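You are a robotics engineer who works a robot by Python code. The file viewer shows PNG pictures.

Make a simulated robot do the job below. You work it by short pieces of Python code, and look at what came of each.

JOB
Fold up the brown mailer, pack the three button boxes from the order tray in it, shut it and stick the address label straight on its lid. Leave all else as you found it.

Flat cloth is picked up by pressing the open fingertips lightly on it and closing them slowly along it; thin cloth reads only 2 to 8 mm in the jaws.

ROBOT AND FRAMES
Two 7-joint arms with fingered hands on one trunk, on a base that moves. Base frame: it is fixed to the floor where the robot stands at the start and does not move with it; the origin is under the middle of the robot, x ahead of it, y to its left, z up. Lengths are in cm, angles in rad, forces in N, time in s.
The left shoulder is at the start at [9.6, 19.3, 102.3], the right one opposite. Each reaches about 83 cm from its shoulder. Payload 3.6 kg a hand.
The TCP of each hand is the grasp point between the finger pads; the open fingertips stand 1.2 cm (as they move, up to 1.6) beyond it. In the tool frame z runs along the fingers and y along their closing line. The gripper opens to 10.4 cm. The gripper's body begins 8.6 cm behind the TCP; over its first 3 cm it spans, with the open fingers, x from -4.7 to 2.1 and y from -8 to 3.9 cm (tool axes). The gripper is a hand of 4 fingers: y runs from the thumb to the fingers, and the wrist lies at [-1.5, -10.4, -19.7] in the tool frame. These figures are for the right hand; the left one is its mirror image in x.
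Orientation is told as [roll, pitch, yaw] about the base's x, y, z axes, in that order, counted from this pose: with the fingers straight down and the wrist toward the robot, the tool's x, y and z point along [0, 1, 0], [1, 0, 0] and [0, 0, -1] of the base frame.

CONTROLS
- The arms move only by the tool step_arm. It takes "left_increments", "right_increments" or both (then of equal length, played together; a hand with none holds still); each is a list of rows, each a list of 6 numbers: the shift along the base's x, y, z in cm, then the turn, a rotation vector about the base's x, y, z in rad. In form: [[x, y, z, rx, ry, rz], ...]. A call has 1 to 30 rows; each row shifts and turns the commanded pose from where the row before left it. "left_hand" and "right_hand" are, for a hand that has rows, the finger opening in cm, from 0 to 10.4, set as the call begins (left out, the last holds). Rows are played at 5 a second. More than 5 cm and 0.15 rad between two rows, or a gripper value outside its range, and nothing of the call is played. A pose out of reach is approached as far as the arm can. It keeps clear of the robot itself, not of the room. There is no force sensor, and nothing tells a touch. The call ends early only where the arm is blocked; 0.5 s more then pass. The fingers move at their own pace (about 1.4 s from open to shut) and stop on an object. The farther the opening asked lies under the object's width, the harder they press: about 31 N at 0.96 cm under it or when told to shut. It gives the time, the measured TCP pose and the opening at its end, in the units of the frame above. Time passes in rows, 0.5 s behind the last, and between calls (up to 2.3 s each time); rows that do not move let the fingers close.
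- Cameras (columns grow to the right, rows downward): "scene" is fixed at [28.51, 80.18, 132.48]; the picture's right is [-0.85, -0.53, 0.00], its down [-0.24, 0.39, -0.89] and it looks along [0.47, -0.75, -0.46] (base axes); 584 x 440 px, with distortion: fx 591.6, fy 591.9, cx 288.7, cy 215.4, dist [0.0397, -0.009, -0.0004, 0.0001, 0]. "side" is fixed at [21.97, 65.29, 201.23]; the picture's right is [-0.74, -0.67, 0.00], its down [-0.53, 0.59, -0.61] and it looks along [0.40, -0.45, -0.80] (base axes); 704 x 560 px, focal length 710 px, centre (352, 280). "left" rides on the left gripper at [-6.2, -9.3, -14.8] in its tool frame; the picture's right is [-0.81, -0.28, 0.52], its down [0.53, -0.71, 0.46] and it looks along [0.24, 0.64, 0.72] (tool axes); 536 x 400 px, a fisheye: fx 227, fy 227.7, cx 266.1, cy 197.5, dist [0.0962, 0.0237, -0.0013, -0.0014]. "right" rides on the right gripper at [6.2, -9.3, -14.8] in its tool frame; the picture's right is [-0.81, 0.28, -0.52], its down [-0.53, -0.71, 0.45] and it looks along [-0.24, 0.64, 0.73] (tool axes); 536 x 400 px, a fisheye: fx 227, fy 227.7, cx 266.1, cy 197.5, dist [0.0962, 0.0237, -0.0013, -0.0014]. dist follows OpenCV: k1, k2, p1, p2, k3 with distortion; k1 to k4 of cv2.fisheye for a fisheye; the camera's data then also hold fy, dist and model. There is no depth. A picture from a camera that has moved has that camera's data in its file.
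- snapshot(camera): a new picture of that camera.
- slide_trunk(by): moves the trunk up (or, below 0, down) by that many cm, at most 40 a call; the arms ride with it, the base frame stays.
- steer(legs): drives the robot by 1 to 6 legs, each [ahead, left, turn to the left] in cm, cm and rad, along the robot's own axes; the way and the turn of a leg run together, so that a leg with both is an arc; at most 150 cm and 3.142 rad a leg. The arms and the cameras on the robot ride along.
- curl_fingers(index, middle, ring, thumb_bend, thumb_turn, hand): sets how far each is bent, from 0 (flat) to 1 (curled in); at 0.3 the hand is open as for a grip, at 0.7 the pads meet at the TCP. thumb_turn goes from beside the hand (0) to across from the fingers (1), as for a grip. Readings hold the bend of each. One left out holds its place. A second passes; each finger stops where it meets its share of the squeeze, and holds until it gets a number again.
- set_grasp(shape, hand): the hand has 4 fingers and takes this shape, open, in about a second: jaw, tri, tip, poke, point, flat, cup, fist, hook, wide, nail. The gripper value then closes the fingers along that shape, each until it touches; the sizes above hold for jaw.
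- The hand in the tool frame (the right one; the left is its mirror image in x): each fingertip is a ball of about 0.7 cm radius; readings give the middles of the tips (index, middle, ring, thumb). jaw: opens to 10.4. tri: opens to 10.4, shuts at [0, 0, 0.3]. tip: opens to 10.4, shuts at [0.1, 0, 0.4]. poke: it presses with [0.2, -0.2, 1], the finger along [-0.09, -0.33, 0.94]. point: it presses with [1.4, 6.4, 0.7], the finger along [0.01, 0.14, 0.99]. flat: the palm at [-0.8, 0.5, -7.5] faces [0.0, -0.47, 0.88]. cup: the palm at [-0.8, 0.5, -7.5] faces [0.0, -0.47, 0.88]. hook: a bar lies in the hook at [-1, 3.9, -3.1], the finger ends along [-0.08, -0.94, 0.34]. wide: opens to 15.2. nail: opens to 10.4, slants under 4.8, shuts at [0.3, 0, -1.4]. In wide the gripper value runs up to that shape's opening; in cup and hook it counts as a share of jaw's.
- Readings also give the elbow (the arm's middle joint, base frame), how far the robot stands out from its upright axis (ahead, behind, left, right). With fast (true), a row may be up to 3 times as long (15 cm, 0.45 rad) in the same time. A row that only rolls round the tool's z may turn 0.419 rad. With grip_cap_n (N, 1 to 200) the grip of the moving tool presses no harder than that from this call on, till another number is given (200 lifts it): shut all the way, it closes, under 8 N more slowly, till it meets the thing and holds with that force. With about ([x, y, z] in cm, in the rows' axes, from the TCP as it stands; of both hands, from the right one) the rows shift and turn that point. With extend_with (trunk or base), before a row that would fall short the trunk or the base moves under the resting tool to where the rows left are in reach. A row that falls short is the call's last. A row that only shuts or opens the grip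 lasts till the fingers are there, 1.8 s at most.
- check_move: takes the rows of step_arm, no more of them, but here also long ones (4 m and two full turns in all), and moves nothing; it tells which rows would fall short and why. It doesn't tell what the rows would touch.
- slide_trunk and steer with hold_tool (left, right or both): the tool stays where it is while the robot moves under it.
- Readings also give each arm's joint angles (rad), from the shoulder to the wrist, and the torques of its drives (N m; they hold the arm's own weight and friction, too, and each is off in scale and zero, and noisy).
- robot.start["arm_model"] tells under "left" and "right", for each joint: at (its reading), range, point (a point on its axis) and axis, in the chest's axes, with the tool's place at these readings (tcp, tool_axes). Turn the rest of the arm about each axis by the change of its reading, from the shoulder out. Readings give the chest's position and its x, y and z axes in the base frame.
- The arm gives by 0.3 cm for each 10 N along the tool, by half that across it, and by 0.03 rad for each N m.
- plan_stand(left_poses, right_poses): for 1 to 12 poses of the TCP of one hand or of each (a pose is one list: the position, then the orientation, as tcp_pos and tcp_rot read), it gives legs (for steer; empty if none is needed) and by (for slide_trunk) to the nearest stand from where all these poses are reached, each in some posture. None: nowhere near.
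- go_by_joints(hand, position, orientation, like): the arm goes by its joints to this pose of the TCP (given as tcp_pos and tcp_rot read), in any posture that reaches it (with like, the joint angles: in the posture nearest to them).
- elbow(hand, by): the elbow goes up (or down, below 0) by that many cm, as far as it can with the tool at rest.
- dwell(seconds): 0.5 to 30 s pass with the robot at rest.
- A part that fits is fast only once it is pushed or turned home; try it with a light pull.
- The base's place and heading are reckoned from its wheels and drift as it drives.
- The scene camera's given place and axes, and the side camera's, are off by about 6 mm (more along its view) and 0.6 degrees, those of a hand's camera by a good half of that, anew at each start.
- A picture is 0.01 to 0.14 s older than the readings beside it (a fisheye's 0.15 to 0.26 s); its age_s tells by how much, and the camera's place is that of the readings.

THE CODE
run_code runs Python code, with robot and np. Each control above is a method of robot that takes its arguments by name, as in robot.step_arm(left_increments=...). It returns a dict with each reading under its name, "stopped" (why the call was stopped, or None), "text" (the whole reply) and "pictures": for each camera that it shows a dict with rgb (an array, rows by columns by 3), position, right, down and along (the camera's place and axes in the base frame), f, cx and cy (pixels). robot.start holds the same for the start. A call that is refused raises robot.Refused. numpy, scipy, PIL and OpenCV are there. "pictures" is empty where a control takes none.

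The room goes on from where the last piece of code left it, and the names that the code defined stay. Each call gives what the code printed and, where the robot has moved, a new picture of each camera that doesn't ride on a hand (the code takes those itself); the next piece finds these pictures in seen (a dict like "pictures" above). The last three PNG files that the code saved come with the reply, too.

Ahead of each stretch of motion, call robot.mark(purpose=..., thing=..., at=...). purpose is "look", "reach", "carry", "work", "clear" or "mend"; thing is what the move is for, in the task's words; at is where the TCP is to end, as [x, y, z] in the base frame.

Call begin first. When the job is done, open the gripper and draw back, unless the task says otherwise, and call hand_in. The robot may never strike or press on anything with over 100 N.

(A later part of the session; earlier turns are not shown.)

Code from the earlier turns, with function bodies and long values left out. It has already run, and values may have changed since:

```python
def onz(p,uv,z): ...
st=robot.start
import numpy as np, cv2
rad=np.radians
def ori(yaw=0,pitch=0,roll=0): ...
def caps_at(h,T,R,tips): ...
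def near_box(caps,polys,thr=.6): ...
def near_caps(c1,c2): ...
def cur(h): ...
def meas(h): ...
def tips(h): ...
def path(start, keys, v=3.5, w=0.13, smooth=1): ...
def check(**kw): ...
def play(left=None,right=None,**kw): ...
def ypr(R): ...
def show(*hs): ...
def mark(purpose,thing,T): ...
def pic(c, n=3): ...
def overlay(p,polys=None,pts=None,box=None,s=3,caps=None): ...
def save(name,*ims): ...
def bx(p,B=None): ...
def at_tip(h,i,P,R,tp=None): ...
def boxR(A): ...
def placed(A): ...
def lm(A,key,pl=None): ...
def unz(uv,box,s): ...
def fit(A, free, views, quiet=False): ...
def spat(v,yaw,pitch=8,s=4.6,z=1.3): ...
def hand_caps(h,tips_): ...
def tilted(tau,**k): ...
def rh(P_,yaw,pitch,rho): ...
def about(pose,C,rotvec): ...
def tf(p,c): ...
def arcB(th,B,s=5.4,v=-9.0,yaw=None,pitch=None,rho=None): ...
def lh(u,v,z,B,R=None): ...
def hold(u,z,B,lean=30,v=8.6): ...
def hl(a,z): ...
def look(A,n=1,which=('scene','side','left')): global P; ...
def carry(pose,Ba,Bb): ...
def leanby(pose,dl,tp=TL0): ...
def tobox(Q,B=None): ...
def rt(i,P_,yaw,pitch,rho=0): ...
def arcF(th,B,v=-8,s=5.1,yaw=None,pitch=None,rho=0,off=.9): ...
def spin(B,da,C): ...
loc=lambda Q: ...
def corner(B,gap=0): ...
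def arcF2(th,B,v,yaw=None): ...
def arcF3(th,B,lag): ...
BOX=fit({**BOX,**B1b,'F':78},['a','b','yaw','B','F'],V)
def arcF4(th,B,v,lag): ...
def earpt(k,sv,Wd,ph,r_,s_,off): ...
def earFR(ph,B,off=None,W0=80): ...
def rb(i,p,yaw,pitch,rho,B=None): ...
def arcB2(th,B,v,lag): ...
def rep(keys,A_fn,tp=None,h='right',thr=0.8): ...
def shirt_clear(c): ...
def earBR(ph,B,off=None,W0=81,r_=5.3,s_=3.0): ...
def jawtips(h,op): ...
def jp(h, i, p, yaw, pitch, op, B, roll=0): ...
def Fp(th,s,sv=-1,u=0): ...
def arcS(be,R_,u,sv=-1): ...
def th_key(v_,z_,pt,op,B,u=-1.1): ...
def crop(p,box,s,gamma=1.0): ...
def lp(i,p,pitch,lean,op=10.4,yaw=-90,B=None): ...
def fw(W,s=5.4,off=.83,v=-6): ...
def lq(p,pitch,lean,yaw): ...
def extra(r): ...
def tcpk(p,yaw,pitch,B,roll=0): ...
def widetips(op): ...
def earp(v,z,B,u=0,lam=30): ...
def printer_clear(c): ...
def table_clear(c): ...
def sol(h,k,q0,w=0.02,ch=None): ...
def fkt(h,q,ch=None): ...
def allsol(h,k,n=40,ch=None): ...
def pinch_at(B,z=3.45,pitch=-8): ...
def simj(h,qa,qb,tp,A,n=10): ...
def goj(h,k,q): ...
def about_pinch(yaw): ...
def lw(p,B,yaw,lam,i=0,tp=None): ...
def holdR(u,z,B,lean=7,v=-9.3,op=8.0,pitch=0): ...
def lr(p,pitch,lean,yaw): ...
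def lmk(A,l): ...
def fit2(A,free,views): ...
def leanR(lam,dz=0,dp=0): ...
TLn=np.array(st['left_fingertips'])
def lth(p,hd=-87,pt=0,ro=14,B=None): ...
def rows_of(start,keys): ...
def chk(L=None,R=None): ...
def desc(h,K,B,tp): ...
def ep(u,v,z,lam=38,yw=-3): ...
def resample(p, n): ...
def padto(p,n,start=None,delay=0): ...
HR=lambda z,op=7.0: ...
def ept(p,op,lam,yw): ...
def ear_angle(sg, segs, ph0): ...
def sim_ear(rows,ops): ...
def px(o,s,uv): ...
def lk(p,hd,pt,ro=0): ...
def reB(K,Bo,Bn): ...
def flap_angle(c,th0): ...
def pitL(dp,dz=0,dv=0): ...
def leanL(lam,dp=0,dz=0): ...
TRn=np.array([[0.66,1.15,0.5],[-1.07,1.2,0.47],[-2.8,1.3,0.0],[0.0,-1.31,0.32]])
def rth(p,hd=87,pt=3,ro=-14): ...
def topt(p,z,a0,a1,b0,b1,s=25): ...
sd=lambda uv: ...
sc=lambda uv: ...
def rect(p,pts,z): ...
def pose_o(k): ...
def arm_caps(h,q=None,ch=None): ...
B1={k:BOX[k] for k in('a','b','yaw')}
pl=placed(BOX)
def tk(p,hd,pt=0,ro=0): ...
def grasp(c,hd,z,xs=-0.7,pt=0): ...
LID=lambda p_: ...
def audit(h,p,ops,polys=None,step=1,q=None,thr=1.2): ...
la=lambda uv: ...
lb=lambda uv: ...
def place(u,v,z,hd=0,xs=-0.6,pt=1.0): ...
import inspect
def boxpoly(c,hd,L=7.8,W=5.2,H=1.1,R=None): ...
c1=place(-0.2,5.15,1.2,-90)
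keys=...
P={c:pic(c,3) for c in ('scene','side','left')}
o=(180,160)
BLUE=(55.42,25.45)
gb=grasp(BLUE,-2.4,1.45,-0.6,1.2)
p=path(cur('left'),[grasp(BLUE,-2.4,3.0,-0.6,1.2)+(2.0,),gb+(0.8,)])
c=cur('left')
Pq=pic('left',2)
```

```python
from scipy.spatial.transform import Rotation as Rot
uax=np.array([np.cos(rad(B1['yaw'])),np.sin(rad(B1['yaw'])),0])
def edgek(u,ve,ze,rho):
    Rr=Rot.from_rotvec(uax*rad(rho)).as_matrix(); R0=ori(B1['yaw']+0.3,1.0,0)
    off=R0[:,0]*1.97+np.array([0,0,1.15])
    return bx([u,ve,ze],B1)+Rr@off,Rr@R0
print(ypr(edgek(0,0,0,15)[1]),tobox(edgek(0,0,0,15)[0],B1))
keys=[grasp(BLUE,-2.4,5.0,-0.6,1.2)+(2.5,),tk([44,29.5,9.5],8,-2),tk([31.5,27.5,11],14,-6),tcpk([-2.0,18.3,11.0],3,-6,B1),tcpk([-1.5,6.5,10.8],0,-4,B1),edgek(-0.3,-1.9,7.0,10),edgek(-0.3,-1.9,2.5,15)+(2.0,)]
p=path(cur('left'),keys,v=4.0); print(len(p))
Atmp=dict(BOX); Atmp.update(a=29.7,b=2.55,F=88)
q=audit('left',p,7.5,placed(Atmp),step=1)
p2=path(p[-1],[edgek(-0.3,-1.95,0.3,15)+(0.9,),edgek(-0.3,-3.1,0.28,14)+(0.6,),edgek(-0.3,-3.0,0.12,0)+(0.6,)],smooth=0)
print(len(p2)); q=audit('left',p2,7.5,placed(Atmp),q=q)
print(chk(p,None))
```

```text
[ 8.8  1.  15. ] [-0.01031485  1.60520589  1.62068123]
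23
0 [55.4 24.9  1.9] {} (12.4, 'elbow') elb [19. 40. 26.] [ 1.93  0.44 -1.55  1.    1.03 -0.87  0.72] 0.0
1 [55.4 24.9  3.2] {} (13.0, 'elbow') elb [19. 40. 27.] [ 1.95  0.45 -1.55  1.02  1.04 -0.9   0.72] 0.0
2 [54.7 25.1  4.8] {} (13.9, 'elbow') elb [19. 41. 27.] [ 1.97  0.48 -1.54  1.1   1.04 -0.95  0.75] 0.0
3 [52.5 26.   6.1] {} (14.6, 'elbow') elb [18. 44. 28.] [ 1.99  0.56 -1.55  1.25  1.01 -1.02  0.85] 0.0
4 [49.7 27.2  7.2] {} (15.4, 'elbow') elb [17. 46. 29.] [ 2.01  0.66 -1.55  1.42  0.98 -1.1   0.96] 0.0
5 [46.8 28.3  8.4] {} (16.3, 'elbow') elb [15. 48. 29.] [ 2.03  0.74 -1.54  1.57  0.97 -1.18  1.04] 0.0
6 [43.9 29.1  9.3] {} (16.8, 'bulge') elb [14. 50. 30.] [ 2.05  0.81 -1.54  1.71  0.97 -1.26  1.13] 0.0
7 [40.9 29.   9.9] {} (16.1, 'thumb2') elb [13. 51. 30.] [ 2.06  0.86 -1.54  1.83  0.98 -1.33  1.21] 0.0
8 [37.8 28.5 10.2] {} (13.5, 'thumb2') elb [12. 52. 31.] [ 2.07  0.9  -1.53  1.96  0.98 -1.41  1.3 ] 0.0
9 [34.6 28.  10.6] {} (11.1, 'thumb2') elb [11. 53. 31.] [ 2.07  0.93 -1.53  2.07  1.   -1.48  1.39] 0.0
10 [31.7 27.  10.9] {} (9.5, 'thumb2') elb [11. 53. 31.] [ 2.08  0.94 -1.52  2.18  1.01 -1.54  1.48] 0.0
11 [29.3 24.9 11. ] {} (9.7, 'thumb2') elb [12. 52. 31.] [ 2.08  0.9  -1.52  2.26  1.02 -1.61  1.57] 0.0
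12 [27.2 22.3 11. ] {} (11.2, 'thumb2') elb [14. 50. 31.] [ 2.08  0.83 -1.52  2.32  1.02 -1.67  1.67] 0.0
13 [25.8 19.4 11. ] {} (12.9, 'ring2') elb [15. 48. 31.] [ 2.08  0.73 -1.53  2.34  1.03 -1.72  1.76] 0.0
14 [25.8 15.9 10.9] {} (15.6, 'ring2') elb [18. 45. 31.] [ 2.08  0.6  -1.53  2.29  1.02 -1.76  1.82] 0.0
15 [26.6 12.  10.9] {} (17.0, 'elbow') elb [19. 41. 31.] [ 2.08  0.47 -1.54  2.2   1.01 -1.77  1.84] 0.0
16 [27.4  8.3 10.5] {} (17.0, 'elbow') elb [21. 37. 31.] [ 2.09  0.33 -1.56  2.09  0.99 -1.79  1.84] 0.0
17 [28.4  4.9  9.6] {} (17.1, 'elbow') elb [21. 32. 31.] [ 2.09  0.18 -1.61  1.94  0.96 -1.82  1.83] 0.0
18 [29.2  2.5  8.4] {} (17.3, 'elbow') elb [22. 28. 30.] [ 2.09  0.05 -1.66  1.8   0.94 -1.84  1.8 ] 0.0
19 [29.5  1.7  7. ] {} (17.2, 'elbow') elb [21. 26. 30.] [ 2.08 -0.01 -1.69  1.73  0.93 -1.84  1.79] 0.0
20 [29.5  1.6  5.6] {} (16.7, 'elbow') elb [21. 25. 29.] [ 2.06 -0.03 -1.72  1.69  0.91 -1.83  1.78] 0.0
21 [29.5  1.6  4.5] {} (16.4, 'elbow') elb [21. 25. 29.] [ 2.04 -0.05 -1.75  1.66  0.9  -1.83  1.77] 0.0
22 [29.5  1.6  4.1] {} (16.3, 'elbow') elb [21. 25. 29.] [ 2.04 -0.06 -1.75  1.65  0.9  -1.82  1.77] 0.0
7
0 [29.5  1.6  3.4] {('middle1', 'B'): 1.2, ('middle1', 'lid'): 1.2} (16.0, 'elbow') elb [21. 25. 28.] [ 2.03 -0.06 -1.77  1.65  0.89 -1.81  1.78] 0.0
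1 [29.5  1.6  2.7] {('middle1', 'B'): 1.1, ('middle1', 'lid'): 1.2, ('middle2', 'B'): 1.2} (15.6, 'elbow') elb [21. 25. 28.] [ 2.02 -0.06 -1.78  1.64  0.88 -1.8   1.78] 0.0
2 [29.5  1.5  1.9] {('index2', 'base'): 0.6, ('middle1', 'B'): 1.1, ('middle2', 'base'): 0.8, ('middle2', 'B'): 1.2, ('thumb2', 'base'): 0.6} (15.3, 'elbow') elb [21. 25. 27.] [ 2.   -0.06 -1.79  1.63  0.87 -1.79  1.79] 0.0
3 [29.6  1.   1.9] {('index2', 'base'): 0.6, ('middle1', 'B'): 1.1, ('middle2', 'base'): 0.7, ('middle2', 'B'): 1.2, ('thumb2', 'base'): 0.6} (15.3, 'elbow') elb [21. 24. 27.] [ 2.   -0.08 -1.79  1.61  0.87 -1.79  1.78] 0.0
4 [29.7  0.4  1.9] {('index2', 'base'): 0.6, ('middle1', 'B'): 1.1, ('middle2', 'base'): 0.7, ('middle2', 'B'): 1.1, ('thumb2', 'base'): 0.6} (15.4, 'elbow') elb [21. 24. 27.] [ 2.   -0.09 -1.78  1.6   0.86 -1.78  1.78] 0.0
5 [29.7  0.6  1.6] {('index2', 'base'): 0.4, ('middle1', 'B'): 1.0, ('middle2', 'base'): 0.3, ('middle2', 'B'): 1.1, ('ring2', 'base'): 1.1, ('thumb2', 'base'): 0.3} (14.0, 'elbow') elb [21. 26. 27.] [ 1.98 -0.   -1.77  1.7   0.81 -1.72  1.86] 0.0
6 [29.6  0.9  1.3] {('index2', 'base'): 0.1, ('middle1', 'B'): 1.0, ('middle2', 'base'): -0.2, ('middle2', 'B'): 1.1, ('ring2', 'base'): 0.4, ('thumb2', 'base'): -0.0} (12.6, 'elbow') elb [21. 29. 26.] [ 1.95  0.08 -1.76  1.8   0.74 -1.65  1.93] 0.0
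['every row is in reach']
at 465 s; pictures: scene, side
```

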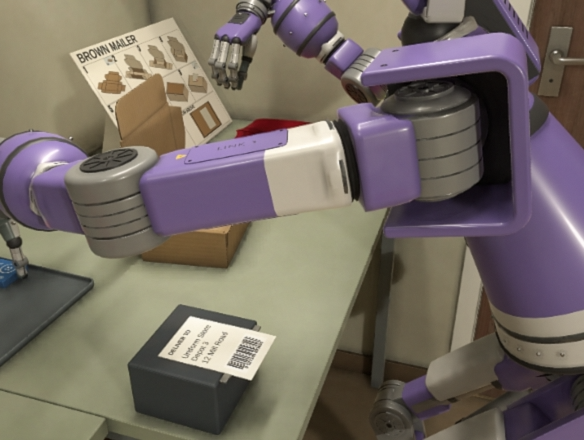

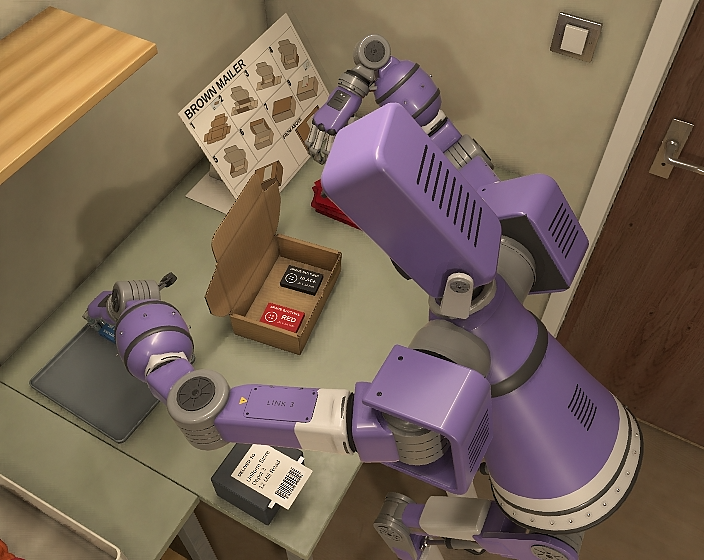

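```python
mark('carry','blue button box',edgek(-0.3,-3.0,0.12,0)[0])
r=play(left=p); show('left')
P={c:pic(c,2) for c in ('scene','side','left')}
PblueL=P['left']
T,R=meas('left')
cb=T+R@np.array([0.58,-0.1,0.6])
Rb=np.c_[R[:,1],R[:,0],-R[:,2]]
bp=boxpoly(cb,0,R=Rb); bk=boxpoly(bx([-0.5,-5.22,0.67],B1),B1['yaw']+1.2); br=boxpoly(bx([-0.4,5.35,0.67],B1),B1['yaw']+0.6)
print(np.round([tobox(x,B1) for x in bp[1]],2))
save('a.png',overlay(P['left'],{'t':bp[0],'b':bp[1],'k':bk[0],'r':br[0]},tips('left'),(130,130,400,370),4))
save('b.png',overlay(P['left'],placed(Atmp),None,(0,0,536,400),2))
```

```text
left tcp [29.36  1.45  4.16] ypr [ 8.7  0.9 14.8] err [-0.18 -0.14  0.04] [-0.2  0.2 -0.1] open 7.44 wide [0.42, 0.42, 0.42, 0.41, 0.99]
   tips [[33.71, 1.65, 3.7], [33.59, 3.27, 4.17], [33.27, 4.69, 4.94], [24.84, 0.81, 3.76]] tool [[-0.58, 4.33, 0.39], [1.11, 4.46, 0.36], [2.71, 4.37, -0.02], [-0.04, -4.57, 0.33]]
   q [2.042, -0.052, -1.749, 1.662, 0.906, -1.827, 1.773] tq [12.94, -0.01, 5.99, 0.84, -0.51, 0.02, 0.11] elbow [21. 25. 29.]
[[ 3.3   2.95  3.92]
 [ 3.31 -2.07  2.59]
 [-4.49 -2.06  2.47]
 [-4.5   2.97  3.8 ]]
at 470 s; pictures: scene, side, a.png, b.png
```

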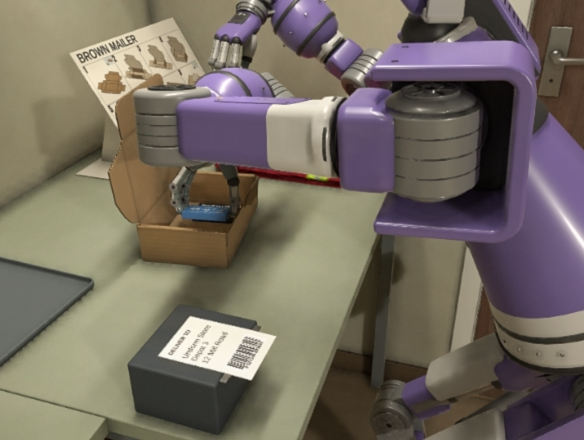

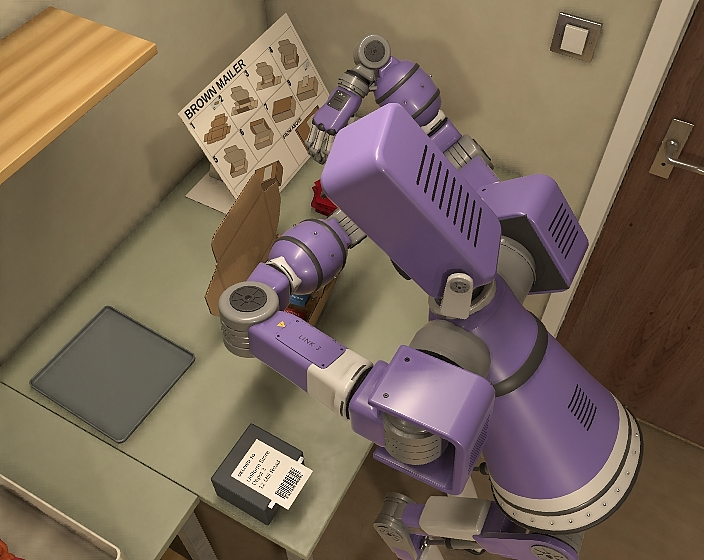

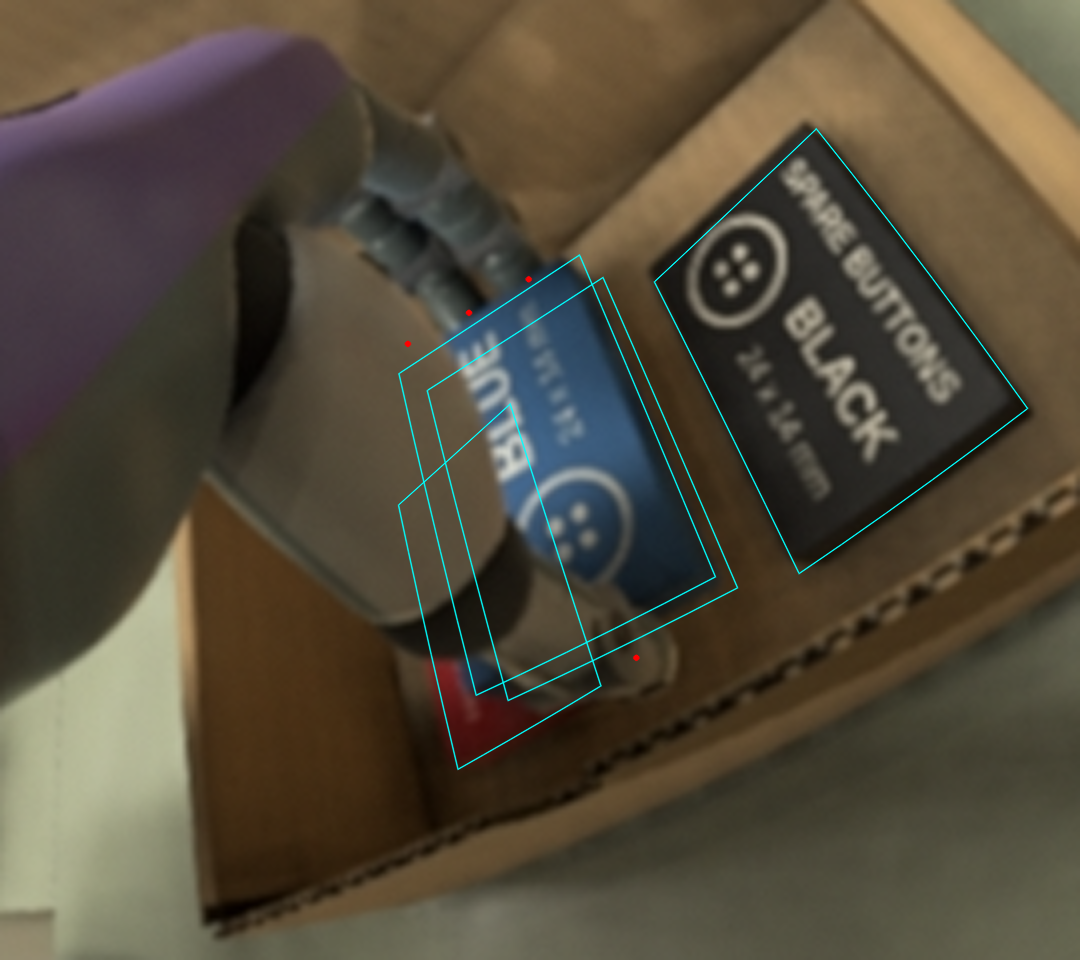

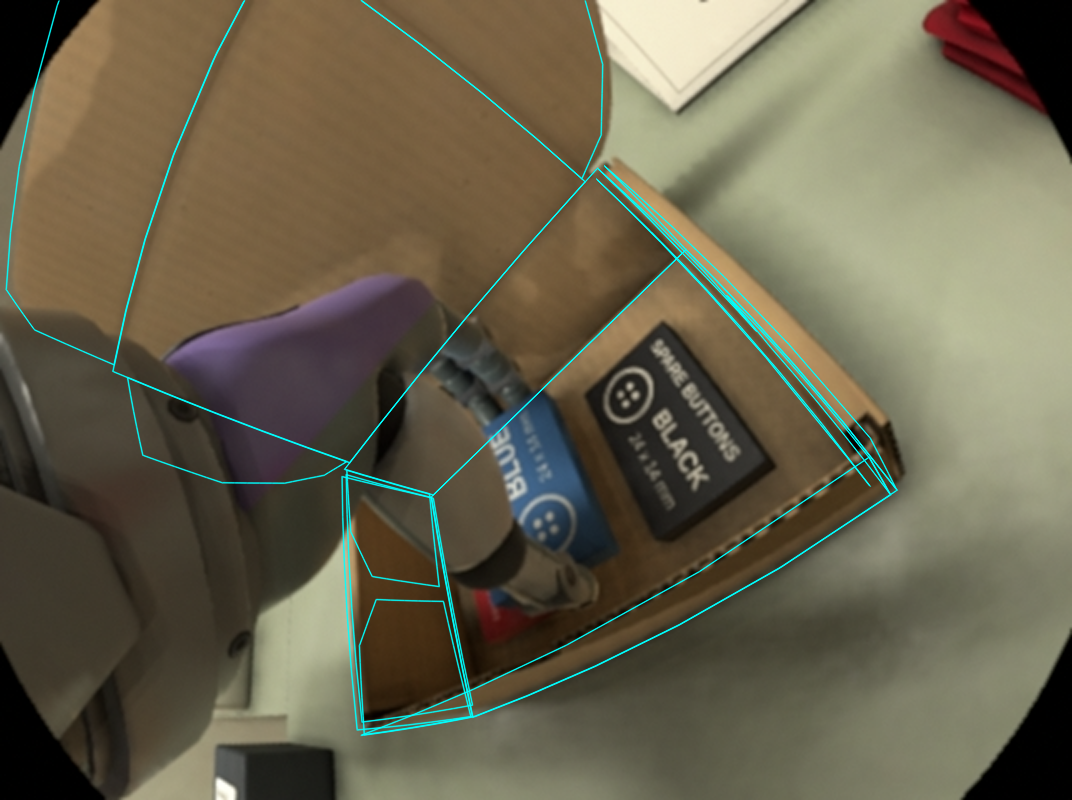

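```python
p2=path(cur('left'),[edgek(-0.15,-1.85,0.3,15)+(0.9,),edgek(-0.15,-3.05,0.26,14)+(0.6,),edgek(-0.15,-2.95,0.06,0)+(0.6,)],smooth=0)
r=play(left=p2); show('left')
P={c:pic(c,2) for c in ('scene','left')}
save('a.png',crop(P['left'],(130,130,400,370),4,0.7))
save('b.png',crop(P['scene'],(130,150,290,280),6,0.7))
```

```text
left tcp [29.78  0.83  1.36] ypr [ 8.9  1.  -0.2] err [-0.01 -0.11  0.15] [-0.2 -0.1 -0.1] open 7.57 wide [0.42, 0.42, 0.42, 0.41, 0.99]
   tips [[34.22, 0.83, 1.08], [34.02, 2.62, 1.08], [33.7, 4.31, 1.44], [25.28, 0.08, 0.95]] tool [[-0.69, 4.38, 0.36], [1.11, 4.46, 0.36], [2.83, 4.42, -0.01], [-0.04, -4.57, 0.33]]
   q [1.868, 0.099, -1.676, 1.799, 0.66, -1.707, 1.862] tq [11.91, -0.86, 6.05, 1.64, -0.39, 0.24, 0.02] elbow [20. 29. 24.]
at 472 s; pictures: scene, side, a.png, b.png
```

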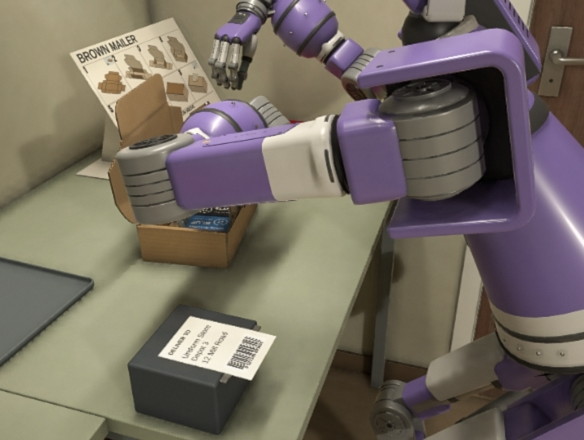

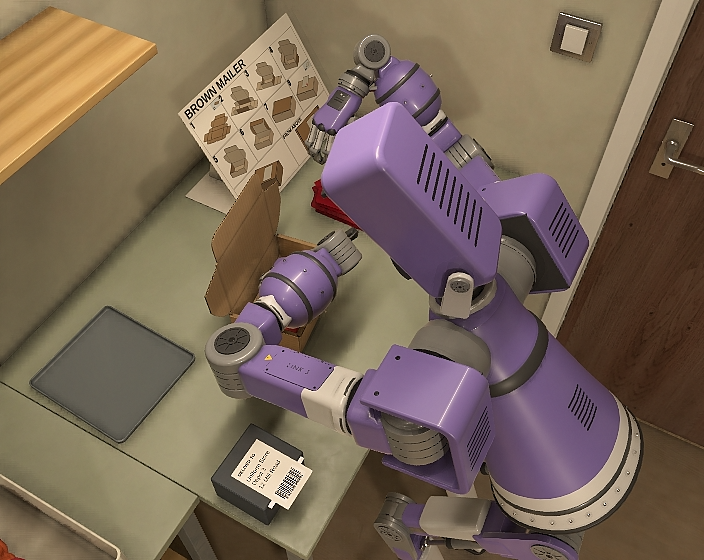

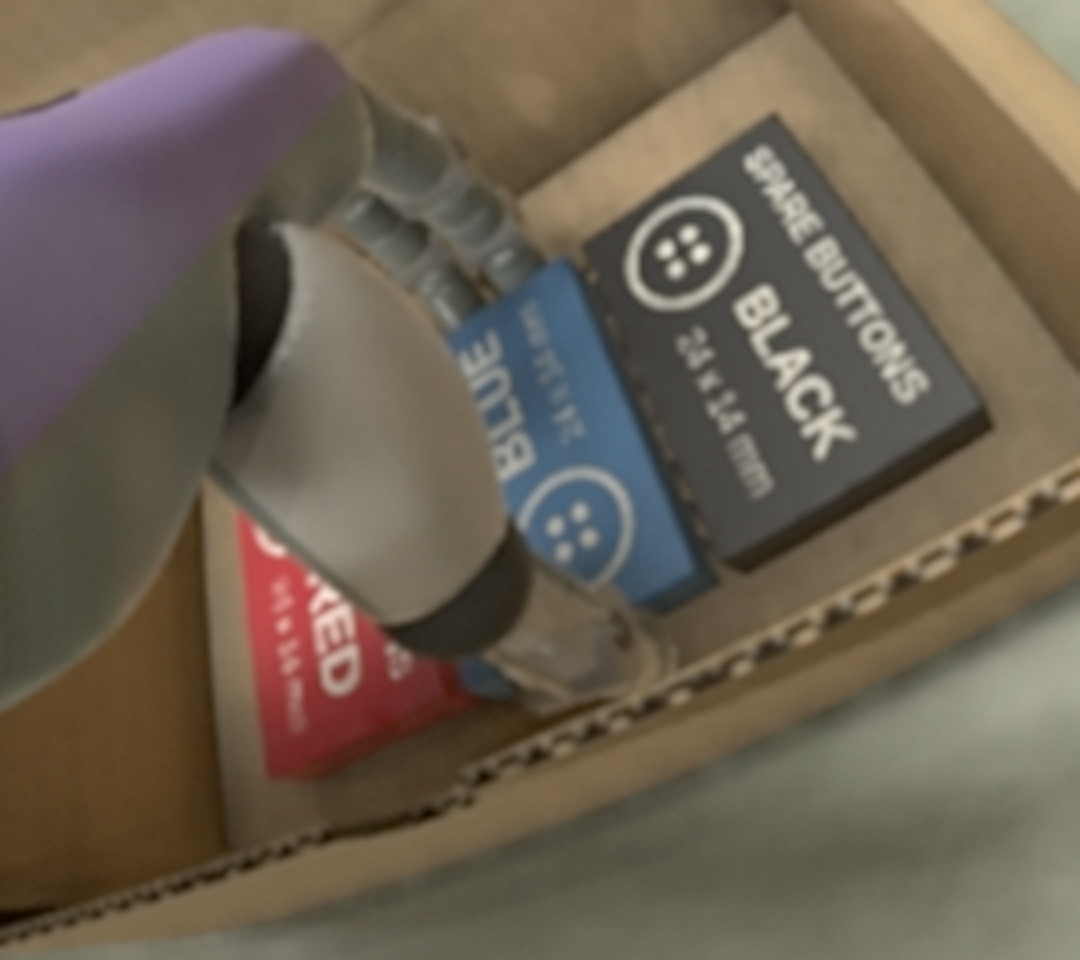

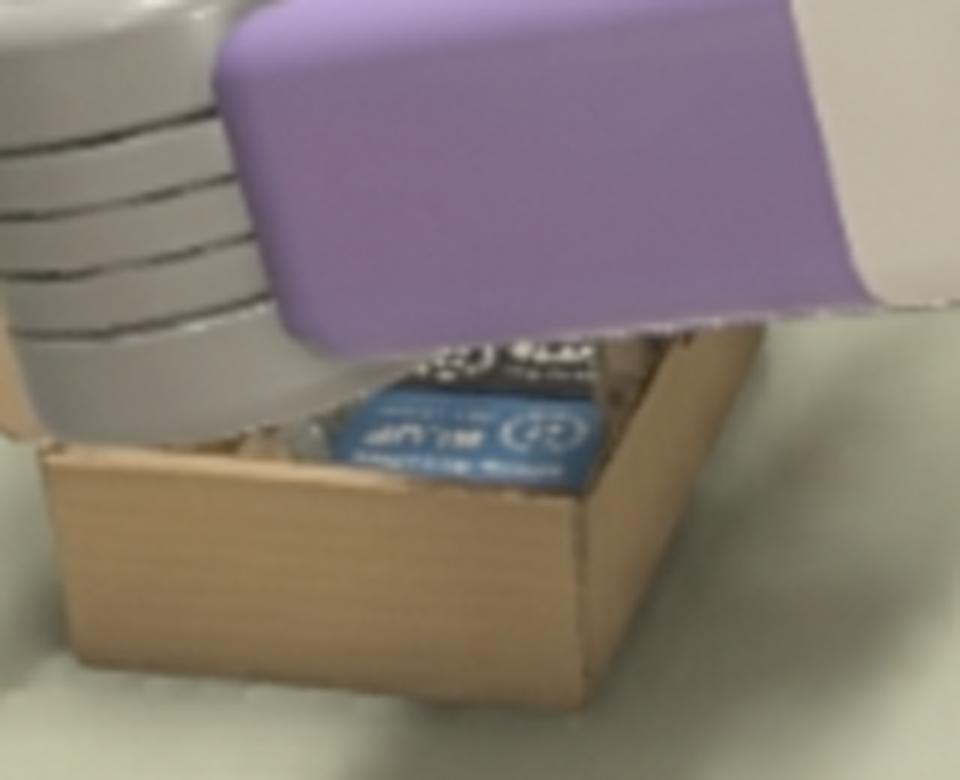

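```python
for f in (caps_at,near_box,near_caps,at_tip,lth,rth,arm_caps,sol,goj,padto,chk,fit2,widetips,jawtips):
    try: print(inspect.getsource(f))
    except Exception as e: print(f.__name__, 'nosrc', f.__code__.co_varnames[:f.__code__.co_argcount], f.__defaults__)
I=np.eye(3)
for op in (0.2,1.0,8.6):
    print(op)
    for c in caps_at('left',np.zeros(3),I,jawtips('left',op)): print('  ',[np.round(x,2) if not isinstance(x,str) else x for x in c])
print(TLn,TRn)
print([ (j['range']) for j in robot.start['arm_model']['left']['joints']] if 'joints' in robot.start['arm_model']['left'] else robot.start['arm_model']['left'].keys())
```

```text
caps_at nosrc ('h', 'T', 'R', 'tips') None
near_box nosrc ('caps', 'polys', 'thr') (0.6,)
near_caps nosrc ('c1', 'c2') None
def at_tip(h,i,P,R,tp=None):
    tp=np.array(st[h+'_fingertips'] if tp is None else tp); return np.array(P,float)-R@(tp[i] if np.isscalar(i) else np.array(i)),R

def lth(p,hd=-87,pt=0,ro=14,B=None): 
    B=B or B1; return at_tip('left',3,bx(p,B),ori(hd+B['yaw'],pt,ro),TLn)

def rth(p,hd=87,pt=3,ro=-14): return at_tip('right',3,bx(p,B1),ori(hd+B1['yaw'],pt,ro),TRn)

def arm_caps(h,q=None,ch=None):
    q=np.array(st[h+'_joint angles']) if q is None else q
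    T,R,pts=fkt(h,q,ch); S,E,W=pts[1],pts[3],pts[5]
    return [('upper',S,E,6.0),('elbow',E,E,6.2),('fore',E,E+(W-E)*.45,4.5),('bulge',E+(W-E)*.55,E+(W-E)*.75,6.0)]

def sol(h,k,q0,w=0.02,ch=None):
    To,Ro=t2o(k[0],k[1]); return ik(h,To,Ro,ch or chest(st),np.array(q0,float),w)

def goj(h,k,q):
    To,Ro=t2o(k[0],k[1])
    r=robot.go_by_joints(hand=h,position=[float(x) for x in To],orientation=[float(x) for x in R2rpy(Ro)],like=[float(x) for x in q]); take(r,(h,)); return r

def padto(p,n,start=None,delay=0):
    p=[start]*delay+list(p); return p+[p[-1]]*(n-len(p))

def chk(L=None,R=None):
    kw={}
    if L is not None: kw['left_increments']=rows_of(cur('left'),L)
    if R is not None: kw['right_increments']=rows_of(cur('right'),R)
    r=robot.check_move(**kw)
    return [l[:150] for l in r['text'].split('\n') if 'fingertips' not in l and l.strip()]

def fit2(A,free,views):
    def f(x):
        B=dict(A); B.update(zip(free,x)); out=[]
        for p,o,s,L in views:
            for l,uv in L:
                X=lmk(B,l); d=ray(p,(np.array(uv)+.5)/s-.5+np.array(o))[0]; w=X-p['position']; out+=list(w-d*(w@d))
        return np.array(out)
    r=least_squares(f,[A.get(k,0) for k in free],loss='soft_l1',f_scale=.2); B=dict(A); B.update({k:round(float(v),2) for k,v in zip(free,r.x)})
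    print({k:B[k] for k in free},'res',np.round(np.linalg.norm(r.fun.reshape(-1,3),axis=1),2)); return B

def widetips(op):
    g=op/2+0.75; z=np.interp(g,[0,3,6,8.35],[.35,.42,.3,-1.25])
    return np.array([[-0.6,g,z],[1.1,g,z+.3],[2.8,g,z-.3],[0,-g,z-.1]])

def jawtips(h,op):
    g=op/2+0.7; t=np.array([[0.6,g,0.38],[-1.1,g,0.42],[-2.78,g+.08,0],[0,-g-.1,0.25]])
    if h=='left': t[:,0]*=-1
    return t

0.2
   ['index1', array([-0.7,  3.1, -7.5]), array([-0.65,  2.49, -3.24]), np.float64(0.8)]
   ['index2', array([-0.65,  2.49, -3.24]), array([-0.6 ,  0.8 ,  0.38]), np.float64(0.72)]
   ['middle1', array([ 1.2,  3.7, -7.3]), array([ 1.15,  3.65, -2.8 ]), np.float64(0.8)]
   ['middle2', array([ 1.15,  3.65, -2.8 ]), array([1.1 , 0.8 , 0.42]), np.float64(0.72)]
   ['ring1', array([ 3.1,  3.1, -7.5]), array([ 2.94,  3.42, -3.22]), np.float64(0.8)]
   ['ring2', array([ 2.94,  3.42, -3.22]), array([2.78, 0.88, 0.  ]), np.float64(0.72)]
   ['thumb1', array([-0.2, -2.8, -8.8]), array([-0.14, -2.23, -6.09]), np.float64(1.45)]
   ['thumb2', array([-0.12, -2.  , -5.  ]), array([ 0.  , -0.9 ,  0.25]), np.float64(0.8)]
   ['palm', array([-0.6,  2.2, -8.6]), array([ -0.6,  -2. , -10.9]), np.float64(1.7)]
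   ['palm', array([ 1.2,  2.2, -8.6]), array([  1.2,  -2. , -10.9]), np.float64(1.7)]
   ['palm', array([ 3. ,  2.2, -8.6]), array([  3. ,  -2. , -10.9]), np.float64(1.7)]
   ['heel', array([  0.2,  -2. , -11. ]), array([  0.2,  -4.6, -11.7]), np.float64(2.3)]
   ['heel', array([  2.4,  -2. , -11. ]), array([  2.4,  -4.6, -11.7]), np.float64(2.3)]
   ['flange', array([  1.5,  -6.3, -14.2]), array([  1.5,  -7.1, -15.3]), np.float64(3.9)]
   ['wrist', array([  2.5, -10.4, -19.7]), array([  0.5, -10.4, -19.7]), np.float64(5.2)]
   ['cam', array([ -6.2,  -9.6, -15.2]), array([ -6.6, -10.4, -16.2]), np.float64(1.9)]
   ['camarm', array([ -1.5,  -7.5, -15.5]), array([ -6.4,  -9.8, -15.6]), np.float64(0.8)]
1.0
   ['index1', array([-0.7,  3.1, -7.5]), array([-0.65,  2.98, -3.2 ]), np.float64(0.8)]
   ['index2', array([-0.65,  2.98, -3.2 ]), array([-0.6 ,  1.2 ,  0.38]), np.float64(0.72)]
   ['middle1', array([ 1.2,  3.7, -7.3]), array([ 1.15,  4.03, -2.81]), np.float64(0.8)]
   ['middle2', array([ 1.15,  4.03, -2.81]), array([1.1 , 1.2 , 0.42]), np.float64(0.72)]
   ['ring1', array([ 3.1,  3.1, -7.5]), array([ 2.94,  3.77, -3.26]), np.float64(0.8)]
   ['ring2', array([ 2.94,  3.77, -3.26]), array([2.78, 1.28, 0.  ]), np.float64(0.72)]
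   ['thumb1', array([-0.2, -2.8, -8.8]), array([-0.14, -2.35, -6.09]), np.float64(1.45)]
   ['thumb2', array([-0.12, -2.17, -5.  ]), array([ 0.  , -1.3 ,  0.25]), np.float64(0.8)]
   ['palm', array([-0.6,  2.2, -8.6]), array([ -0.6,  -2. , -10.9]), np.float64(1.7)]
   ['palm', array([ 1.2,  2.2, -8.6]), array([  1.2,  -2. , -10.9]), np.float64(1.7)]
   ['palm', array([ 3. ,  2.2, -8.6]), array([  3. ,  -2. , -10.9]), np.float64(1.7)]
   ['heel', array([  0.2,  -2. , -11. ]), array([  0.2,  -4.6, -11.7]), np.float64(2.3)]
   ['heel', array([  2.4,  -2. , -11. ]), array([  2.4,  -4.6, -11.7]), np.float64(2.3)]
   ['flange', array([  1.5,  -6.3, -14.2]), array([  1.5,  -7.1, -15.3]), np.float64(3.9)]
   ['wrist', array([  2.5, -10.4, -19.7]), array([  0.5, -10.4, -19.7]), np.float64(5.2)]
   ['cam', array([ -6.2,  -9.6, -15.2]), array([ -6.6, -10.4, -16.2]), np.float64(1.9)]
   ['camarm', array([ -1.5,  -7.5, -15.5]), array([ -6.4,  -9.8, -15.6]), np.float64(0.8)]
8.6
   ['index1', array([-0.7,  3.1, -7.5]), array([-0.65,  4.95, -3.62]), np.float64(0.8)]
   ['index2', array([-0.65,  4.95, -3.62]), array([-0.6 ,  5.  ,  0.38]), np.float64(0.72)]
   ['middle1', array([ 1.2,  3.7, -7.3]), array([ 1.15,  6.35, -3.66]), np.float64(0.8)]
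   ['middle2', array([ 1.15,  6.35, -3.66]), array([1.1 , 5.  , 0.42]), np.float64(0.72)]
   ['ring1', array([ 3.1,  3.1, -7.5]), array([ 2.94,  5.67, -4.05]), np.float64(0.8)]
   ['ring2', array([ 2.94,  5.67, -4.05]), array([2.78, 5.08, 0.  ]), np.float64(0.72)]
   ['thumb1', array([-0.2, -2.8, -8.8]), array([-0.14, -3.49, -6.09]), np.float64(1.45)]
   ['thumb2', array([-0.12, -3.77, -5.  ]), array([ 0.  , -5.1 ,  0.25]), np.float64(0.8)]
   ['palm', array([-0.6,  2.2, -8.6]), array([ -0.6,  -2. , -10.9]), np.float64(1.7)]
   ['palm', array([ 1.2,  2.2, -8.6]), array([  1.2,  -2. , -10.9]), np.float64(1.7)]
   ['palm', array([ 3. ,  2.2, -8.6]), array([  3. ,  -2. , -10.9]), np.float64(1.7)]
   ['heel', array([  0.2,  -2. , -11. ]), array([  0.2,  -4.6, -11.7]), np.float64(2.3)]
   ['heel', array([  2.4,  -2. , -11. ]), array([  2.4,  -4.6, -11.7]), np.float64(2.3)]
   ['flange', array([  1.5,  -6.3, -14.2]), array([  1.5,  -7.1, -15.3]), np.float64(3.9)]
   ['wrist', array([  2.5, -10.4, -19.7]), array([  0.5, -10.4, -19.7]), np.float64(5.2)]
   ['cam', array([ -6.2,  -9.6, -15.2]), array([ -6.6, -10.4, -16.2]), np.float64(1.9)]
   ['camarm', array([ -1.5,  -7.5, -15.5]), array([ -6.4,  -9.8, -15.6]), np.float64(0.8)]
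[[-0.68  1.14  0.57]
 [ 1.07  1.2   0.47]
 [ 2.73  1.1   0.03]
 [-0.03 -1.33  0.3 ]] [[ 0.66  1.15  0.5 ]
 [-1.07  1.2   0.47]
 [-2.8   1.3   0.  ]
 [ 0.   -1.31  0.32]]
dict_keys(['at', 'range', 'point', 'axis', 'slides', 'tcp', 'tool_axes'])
at 472 s; pictures: none, as the robot has not moved
```

```python
BOX.update(a=29.85,b=2.45,F=88); B1.update(a=29.85,b=2.45)
pl=placed(BOX)
print(np.round([tobox(x,B1) for x in pl['lid']],2)); print(np.round([tobox(x,B1) for x in pl['tuck']],2)); print(np.round([tobox(x,B1) for x in pl['dL']],2))
print(robot.start['arm_model']['left']['range'])
c=cur('left'); cb_=tobox(c[0],B1); print(cb_)
HD=-15;PT=68
keys=[tcpk([cb_[0],cb_[1],4],0,1,B1)+(2.5,),tcpk([cb_[0]-.3,cb_[1],9.5],0,4,B1),tcpk([-0.5,-0.5,19],-8,35,B1),lth([3.5,0,28],HD,62,0),lth([8,0,29.3],HD,PT,0),lth([11.0,0,28.6],HD,PT,0)+(2.0,)]
p=path(c,keys,v=3.5); print(len(p))
ops=[8.6]*5+[6,4,2.5]+[1]*(len(p)-8)
q=audit('left',p,ops)
print(chk(p,None))
q=audit('left',[lth([4.3,0,20.6],HD,PT,0)],1,q=q)
```

```text
[[  7.49 -10.2    6.69]
 [  8.83 -10.2   20.53]
 [  8.83  10.2   20.53]
 [  7.49  10.2    6.69]]
[[ 8.83 -9.7  20.53]
 [ 9.24 -9.7  24.81]
 [ 9.39 -8.   26.4 ]
 [ 9.39  8.   26.4 ]
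 [ 9.24  9.7  24.81]
 [ 8.83  9.7  20.53]]
[[ 7.51 10.2   6.89]
 [ 8.75 10.2  19.73]
 [ 8.28 15.79 17.97]
 [ 7.8  15.79 12.99]
 [ 7.57 13.89  9.5 ]
 [ 7.49 12.    7.6 ]]
[[-1.15192, 2.96706], [-0.40143, 2.56563], [-2.56563, 2.56563], [0.03491, 2.51327], [-2.86234, 2.86234], [-2.00713, 2.00713], [-3.00197, 3.00197]]
[-0.28883709 -1.48636882  1.21      ]
19
0 [29.8  0.9  1.6] {('index2', 'base'): 0.4, ('middle1', 'B'): 0.8, ('middle2', 'base'): 0.1, ('middle2', 'B'): 0.9, ('ring2', 'base'): 0.7, ('thumb2', 'base'): 0.3, ('thumb2', 'F'): 1.1} (10.3, 'elbow') elb [21. 30. 24.] [ 1.87  0.1  -1.67  1.8   0.67 -1.71  1.86] 0.0
1 [29.8  0.9  2.6] {('middle1', 'B'): 0.9, ('middle1', 'lid'): 1.0, ('middle2', 'base'): 1.2, ('middle2', 'B'): 1.0, ('middle2', 'lid'): 1.0, ('thumb2', 'F'): 1.1} (10.8, 'elbow') elb [21. 30. 24.] [ 1.89  0.1  -1.65  1.81  0.69 -1.73  1.85] 0.0
2 [29.8  0.9  4.3] {('middle1', 'lid'): 1.1, ('middle2', 'lid'): 1.2, ('thumb2', 'F'): 1.1} (11.7, 'elbow') elb [21. 30. 25.] [ 1.92  0.1  -1.63  1.83  0.71 -1.75  1.84] 0.0
3 [29.6  0.9  6.8] {('thumb2', 'F'): 1.1} (12.9, 'elbow') elb [21. 29. 26.] [ 1.95  0.1  -1.6   1.86  0.74 -1.8   1.84] 0.0
4 [29.5  0.9  9.3] {} (14.3, 'elbow') elb [21. 29. 28.] [ 1.99  0.1  -1.58  1.9   0.74 -1.84  1.85] 0.0
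5 [29.5  1.1 11.4] {} (15.5, 'elbow') elb [21. 29. 29.] [ 2.04  0.09 -1.59  1.96  0.7  -1.88  1.87] 0.0
6 [29.5  1.3 13.3] {} (16.7, 'elbow') elb [22. 29. 30.] [ 2.08  0.09 -1.61  2.03  0.64 -1.92  1.89] 0.0
7 [29.5  1.5 15.2] {} (18.0, 'elbow') elb [22. 29. 31.] [ 2.12  0.09 -1.64  2.09  0.57 -1.96  1.9 ] 0.0
8 [29.4  1.7 17.1] {} (19.4, 'upper') elb [22. 29. 33.] [ 2.19  0.09 -1.7   2.14  0.53 -1.98  1.95] 0.0
9 [29.7  1.9 19.2] {} (20.5, 'upper') elb [21. 29. 36.] [ 2.29  0.08 -1.77  2.19  0.5  -1.98  2.  ] 0.0
10 [30.5  2.2 21.6] {} (21.1, 'upper') elb [21. 29. 38.] [ 2.35  0.09 -1.81  2.22  0.42 -1.98  2.02] 0.0
11 [31.6  2.4 24.2] {} (21.6, 'upper') elb [21. 30. 40.] [ 2.4   0.11 -1.86  2.24  0.33 -1.97  2.02] 0.0
12 [32.6  2.7 26.7] {} (21.8, 'upper') elb [20. 31. 41.] [ 2.46  0.13 -1.9   2.25  0.23 -1.95  2.02] 0.0
13 [33.9  3.  28.8] {} (22.0, 'upper') elb [20. 31. 42.] [ 2.5   0.16 -1.95  2.24  0.13 -1.92  2.03] 0.0
14 [35.8  3.3 30. ] {} (22.0, 'upper') elb [19. 32. 42.] [ 2.51  0.18 -2.    2.2   0.05 -1.87  2.04] 0.0
15 [37.8  3.6 30.4] {} (22.0, 'upper') elb [19. 33. 42.] [ 2.52  0.19 -2.04  2.14  0.   -1.82  2.06] 0.0
16 [39.5  3.9 30.3] {} (21.9, 'upper') elb [20. 33. 42.] [ 2.51  0.2  -2.06  2.1  -0.03 -1.77  2.07] 0.0
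17 [40.6  4.1 30. ] {} (21.9, 'upper') elb [20. 33. 42.] [ 2.5   0.21 -2.07  2.06 -0.04 -1.74  2.08] 0.0
18 [40.9  4.1 29.9] {} (21.9, 'upper') elb [20. 33. 42.] [ 2.5   0.21 -2.08  2.05 -0.05 -1.73  2.08] 0.0
['every row is in reach']
0 [34.3  3.1 21.9] {} (16.3, 'bulge') elb [21. 32. 31.] [ 2.13  0.18 -2.01  2.15 -0.38 -1.98  1.87] 0.0
at 472 s; pictures: scene, side
```

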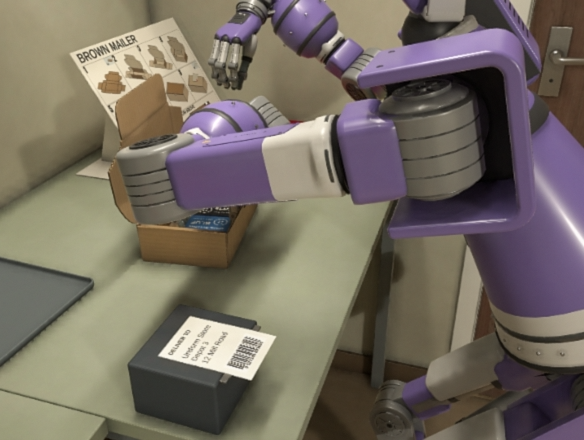

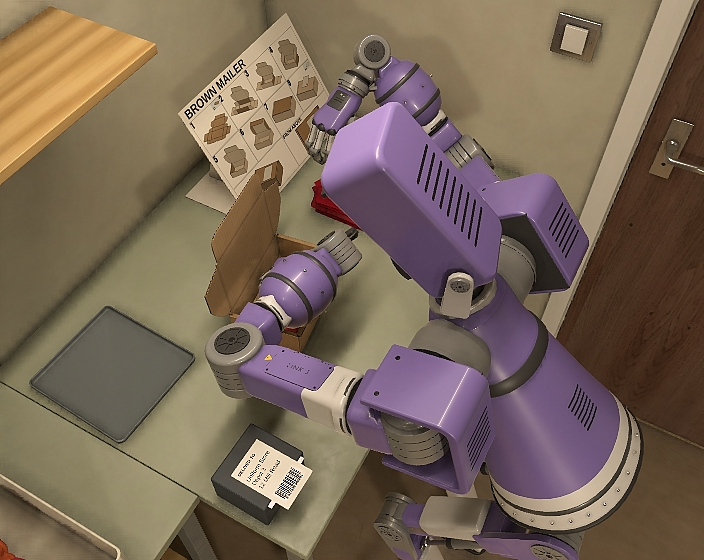

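```python
HD=-30;PT=68
keys=[tcpk([cb_[0],cb_[1],4],0,1,B1)+(2.5,),tcpk([cb_[0]-.3,cb_[1],9.5],-1,3,B1),tcpk([-0.5,-0.5,19],-20,33,B1),lth([3.5,0,28],HD,60,0),lth([8,-0.5,29.3],HD,PT,0),lth([10.9,-0.8,28.6],HD,PT,0)+(2.0,)]
p=path(c,keys,v=3.5); print(len(p))
ops=[8.6]*5+[7,5.5,4,2.5]+[1]*(len(p)-9)
q=audit('left',p,ops)
print(chk(p,None))
q=audit('left',[lth([4.3,-0.8,20.6],HD,PT,0)],1,q=q)
```

```text
19
0 [29.8  0.9  1.6] {('index2', 'base'): 0.4, ('middle1', 'B'): 0.8, ('middle2', 'base'): 0.1, ('middle2', 'B'): 0.9, ('ring2', 'base'): 0.7, ('thumb2', 'base'): 0.3, ('thumb2', 'F'): 1.1} (10.3, 'elbow') elb [21. 30. 24.] [ 1.87  0.1  -1.67  1.8   0.67 -1.71  1.86] 0.0
1 [29.8  0.9  2.6] {('middle1', 'B'): 0.9, ('middle1', 'lid'): 1.0, ('middle2', 'base'): 1.2, ('middle2', 'B'): 1.0, ('middle2', 'lid'): 1.0, ('thumb2', 'F'): 1.1} (10.8, 'elbow') elb [21. 30. 24.] [ 1.89  0.1  -1.65  1.81  0.69 -1.73  1.85] 0.0
2 [29.8  0.9  4.3] {('middle1', 'lid'): 1.1, ('middle2', 'lid'): 1.2, ('thumb2', 'F'): 1.1} (11.7, 'elbow') elb [21. 30. 25.] [ 1.92  0.1  -1.63  1.83  0.71 -1.75  1.84] 0.0
3 [29.6  0.9  6.8] {('thumb2', 'F'): 1.1} (12.9, 'elbow') elb [21. 30. 26.] [ 1.95  0.1  -1.59  1.86  0.75 -1.79  1.83] 0.0
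4 [29.5  0.9  9.3] {} (14.3, 'elbow') elb [21. 30. 28.] [ 2.    0.11 -1.57  1.91  0.75 -1.82  1.82] 0.0
5 [29.5  1.1 11.4] {} (15.5, 'elbow') elb [21. 30. 29.] [ 2.04  0.13 -1.58  1.98  0.71 -1.83  1.82] 0.0
6 [29.5  1.3 13.3] {} (16.6, 'elbow') elb [21. 31. 30.] [ 2.07  0.15 -1.6   2.07  0.64 -1.83  1.82] 0.0
7 [29.5  1.5 15.2] {} (17.7, 'elbow') elb [21. 32. 31.] [ 2.11  0.18 -1.63  2.15  0.56 -1.82  1.81] 0.0
8 [29.4  1.7 17.1] {} (18.7, 'upper') elb [21. 33. 32.] [ 2.15  0.21 -1.66  2.22  0.47 -1.81  1.8 ] 0.0
9 [29.7  1.9 19.2] {} (19.3, 'upper') elb [21. 34. 34.] [ 2.19  0.24 -1.69  2.28  0.37 -1.79  1.79] 0.0
10 [30.5  2.1 21.6] {} (19.7, 'upper') elb [21. 35. 35.] [ 2.23  0.29 -1.72  2.32  0.26 -1.75  1.79] 0.0
11 [31.6  2.4 24.2] {} (20.0, 'upper') elb [20. 37. 35.] [ 2.26  0.34 -1.75  2.34  0.15 -1.69  1.78] 0.0
12 [32.6  2.6 26.7] {} (20.2, 'upper') elb [20. 38. 36.] [ 2.29  0.39 -1.78  2.35  0.02 -1.62  1.79] 0.0
13 [34.   2.8 28.8] {} (20.2, 'upper') elb [19. 40. 36.] [ 2.3   0.43 -1.8   2.33 -0.1  -1.55  1.8 ] 0.0
14 [35.9  3.  30. ] {} (20.0, 'bulge') elb [19. 40. 36.] [ 2.3   0.45 -1.83  2.27 -0.21 -1.49  1.84] 0.0
15 [37.9  3.1 30.4] {} (19.4, 'bulge') elb [19. 41. 36.] [ 2.29  0.46 -1.85  2.2  -0.29 -1.43  1.87] 0.0
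16 [39.5  3.2 30.3] {} (19.0, 'bulge') elb [19. 41. 35.] [ 2.28  0.46 -1.86  2.15 -0.33 -1.39  1.9 ] 0.0
17 [40.6  3.2 30. ] {} (18.7, 'bulge') elb [19. 41. 35.] [ 2.27  0.46 -1.86  2.11 -0.34 -1.35  1.91] 0.0
18 [41.   3.3 29.9] {} (18.7, 'bulge') elb [19. 41. 35.] [ 2.27  0.46 -1.87  2.09 -0.34 -1.34  1.92] 0.0
['every row is in reach']
0 [34.4  2.3 21.9] {} (12.8, 'bulge') elb [20. 38. 29.] [ 2.09  0.38 -1.99  2.21 -0.55 -1.61  1.89] 0.0
at 472 s; pictures: scene, side
```

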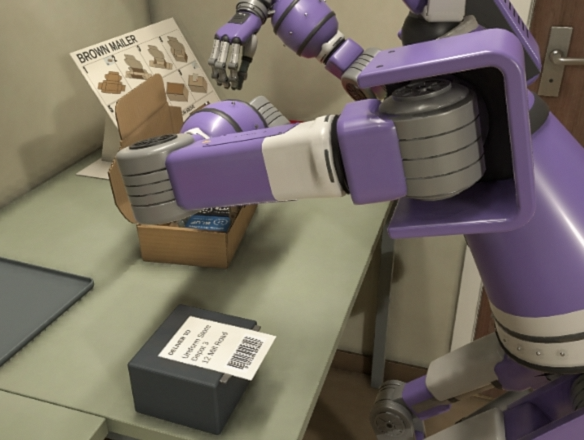

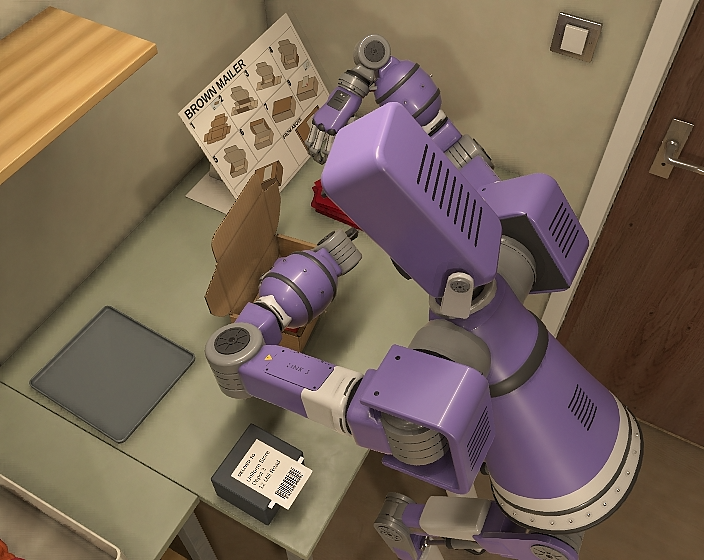

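```python
mark('clear','blue button box',p[3][0])
r=play(left=[c,c]+p[:4],left_hand=8.6)
mark('reach','tuck flap of the mailer',p[-1][0])
r=play(left=p[4:],left_hand=1.0,grip_cap_n=200)
show('left')
P={c_:pic(c_,3) for c_ in ('scene','side','left')}
cp=caps_at('left',*meas('left'),st['left_fingertips'])
save('a.png',overlay(P['scene'],pl,tips('left'),(80,30,300,280),4))
save('b.png',overlay(P['side'],pl,tips('left'),(180,140,380,370),4))
save('c.png',overlay(P['left'],pl,tips('left'),(0,0,536,400),2))
```

```text
left tcp [40.73  3.25 30.09] ypr [-20.9  68.   -0.2] err [-0.23 -0.02  0.15] [-0.1  0.   0.1] open 0.88 wide [0.66, 0.66, 0.66, 0.67, 1.0]
   tips [[41.33, 2.38, 31.04], [41.8, 3.97, 31.09], [42.22, 5.53, 31.23], [40.46, 3.26, 28.63]] tool [[-0.59, 1.2, 0.45], [1.06, 1.2, 0.31], [2.67, 1.27, 0.1], [-0.08, -1.45, 0.31]]
   q [2.278, 0.463, -1.854, 2.108, -0.328, -1.349, 1.904] tq [13.71, 0.43, 6.88, 0.06, -0.67, 0.02, -0.03] elbow [19. 41. 35.]
at 478 s; pictures: scene, side, a.png, b.png, c.png
```

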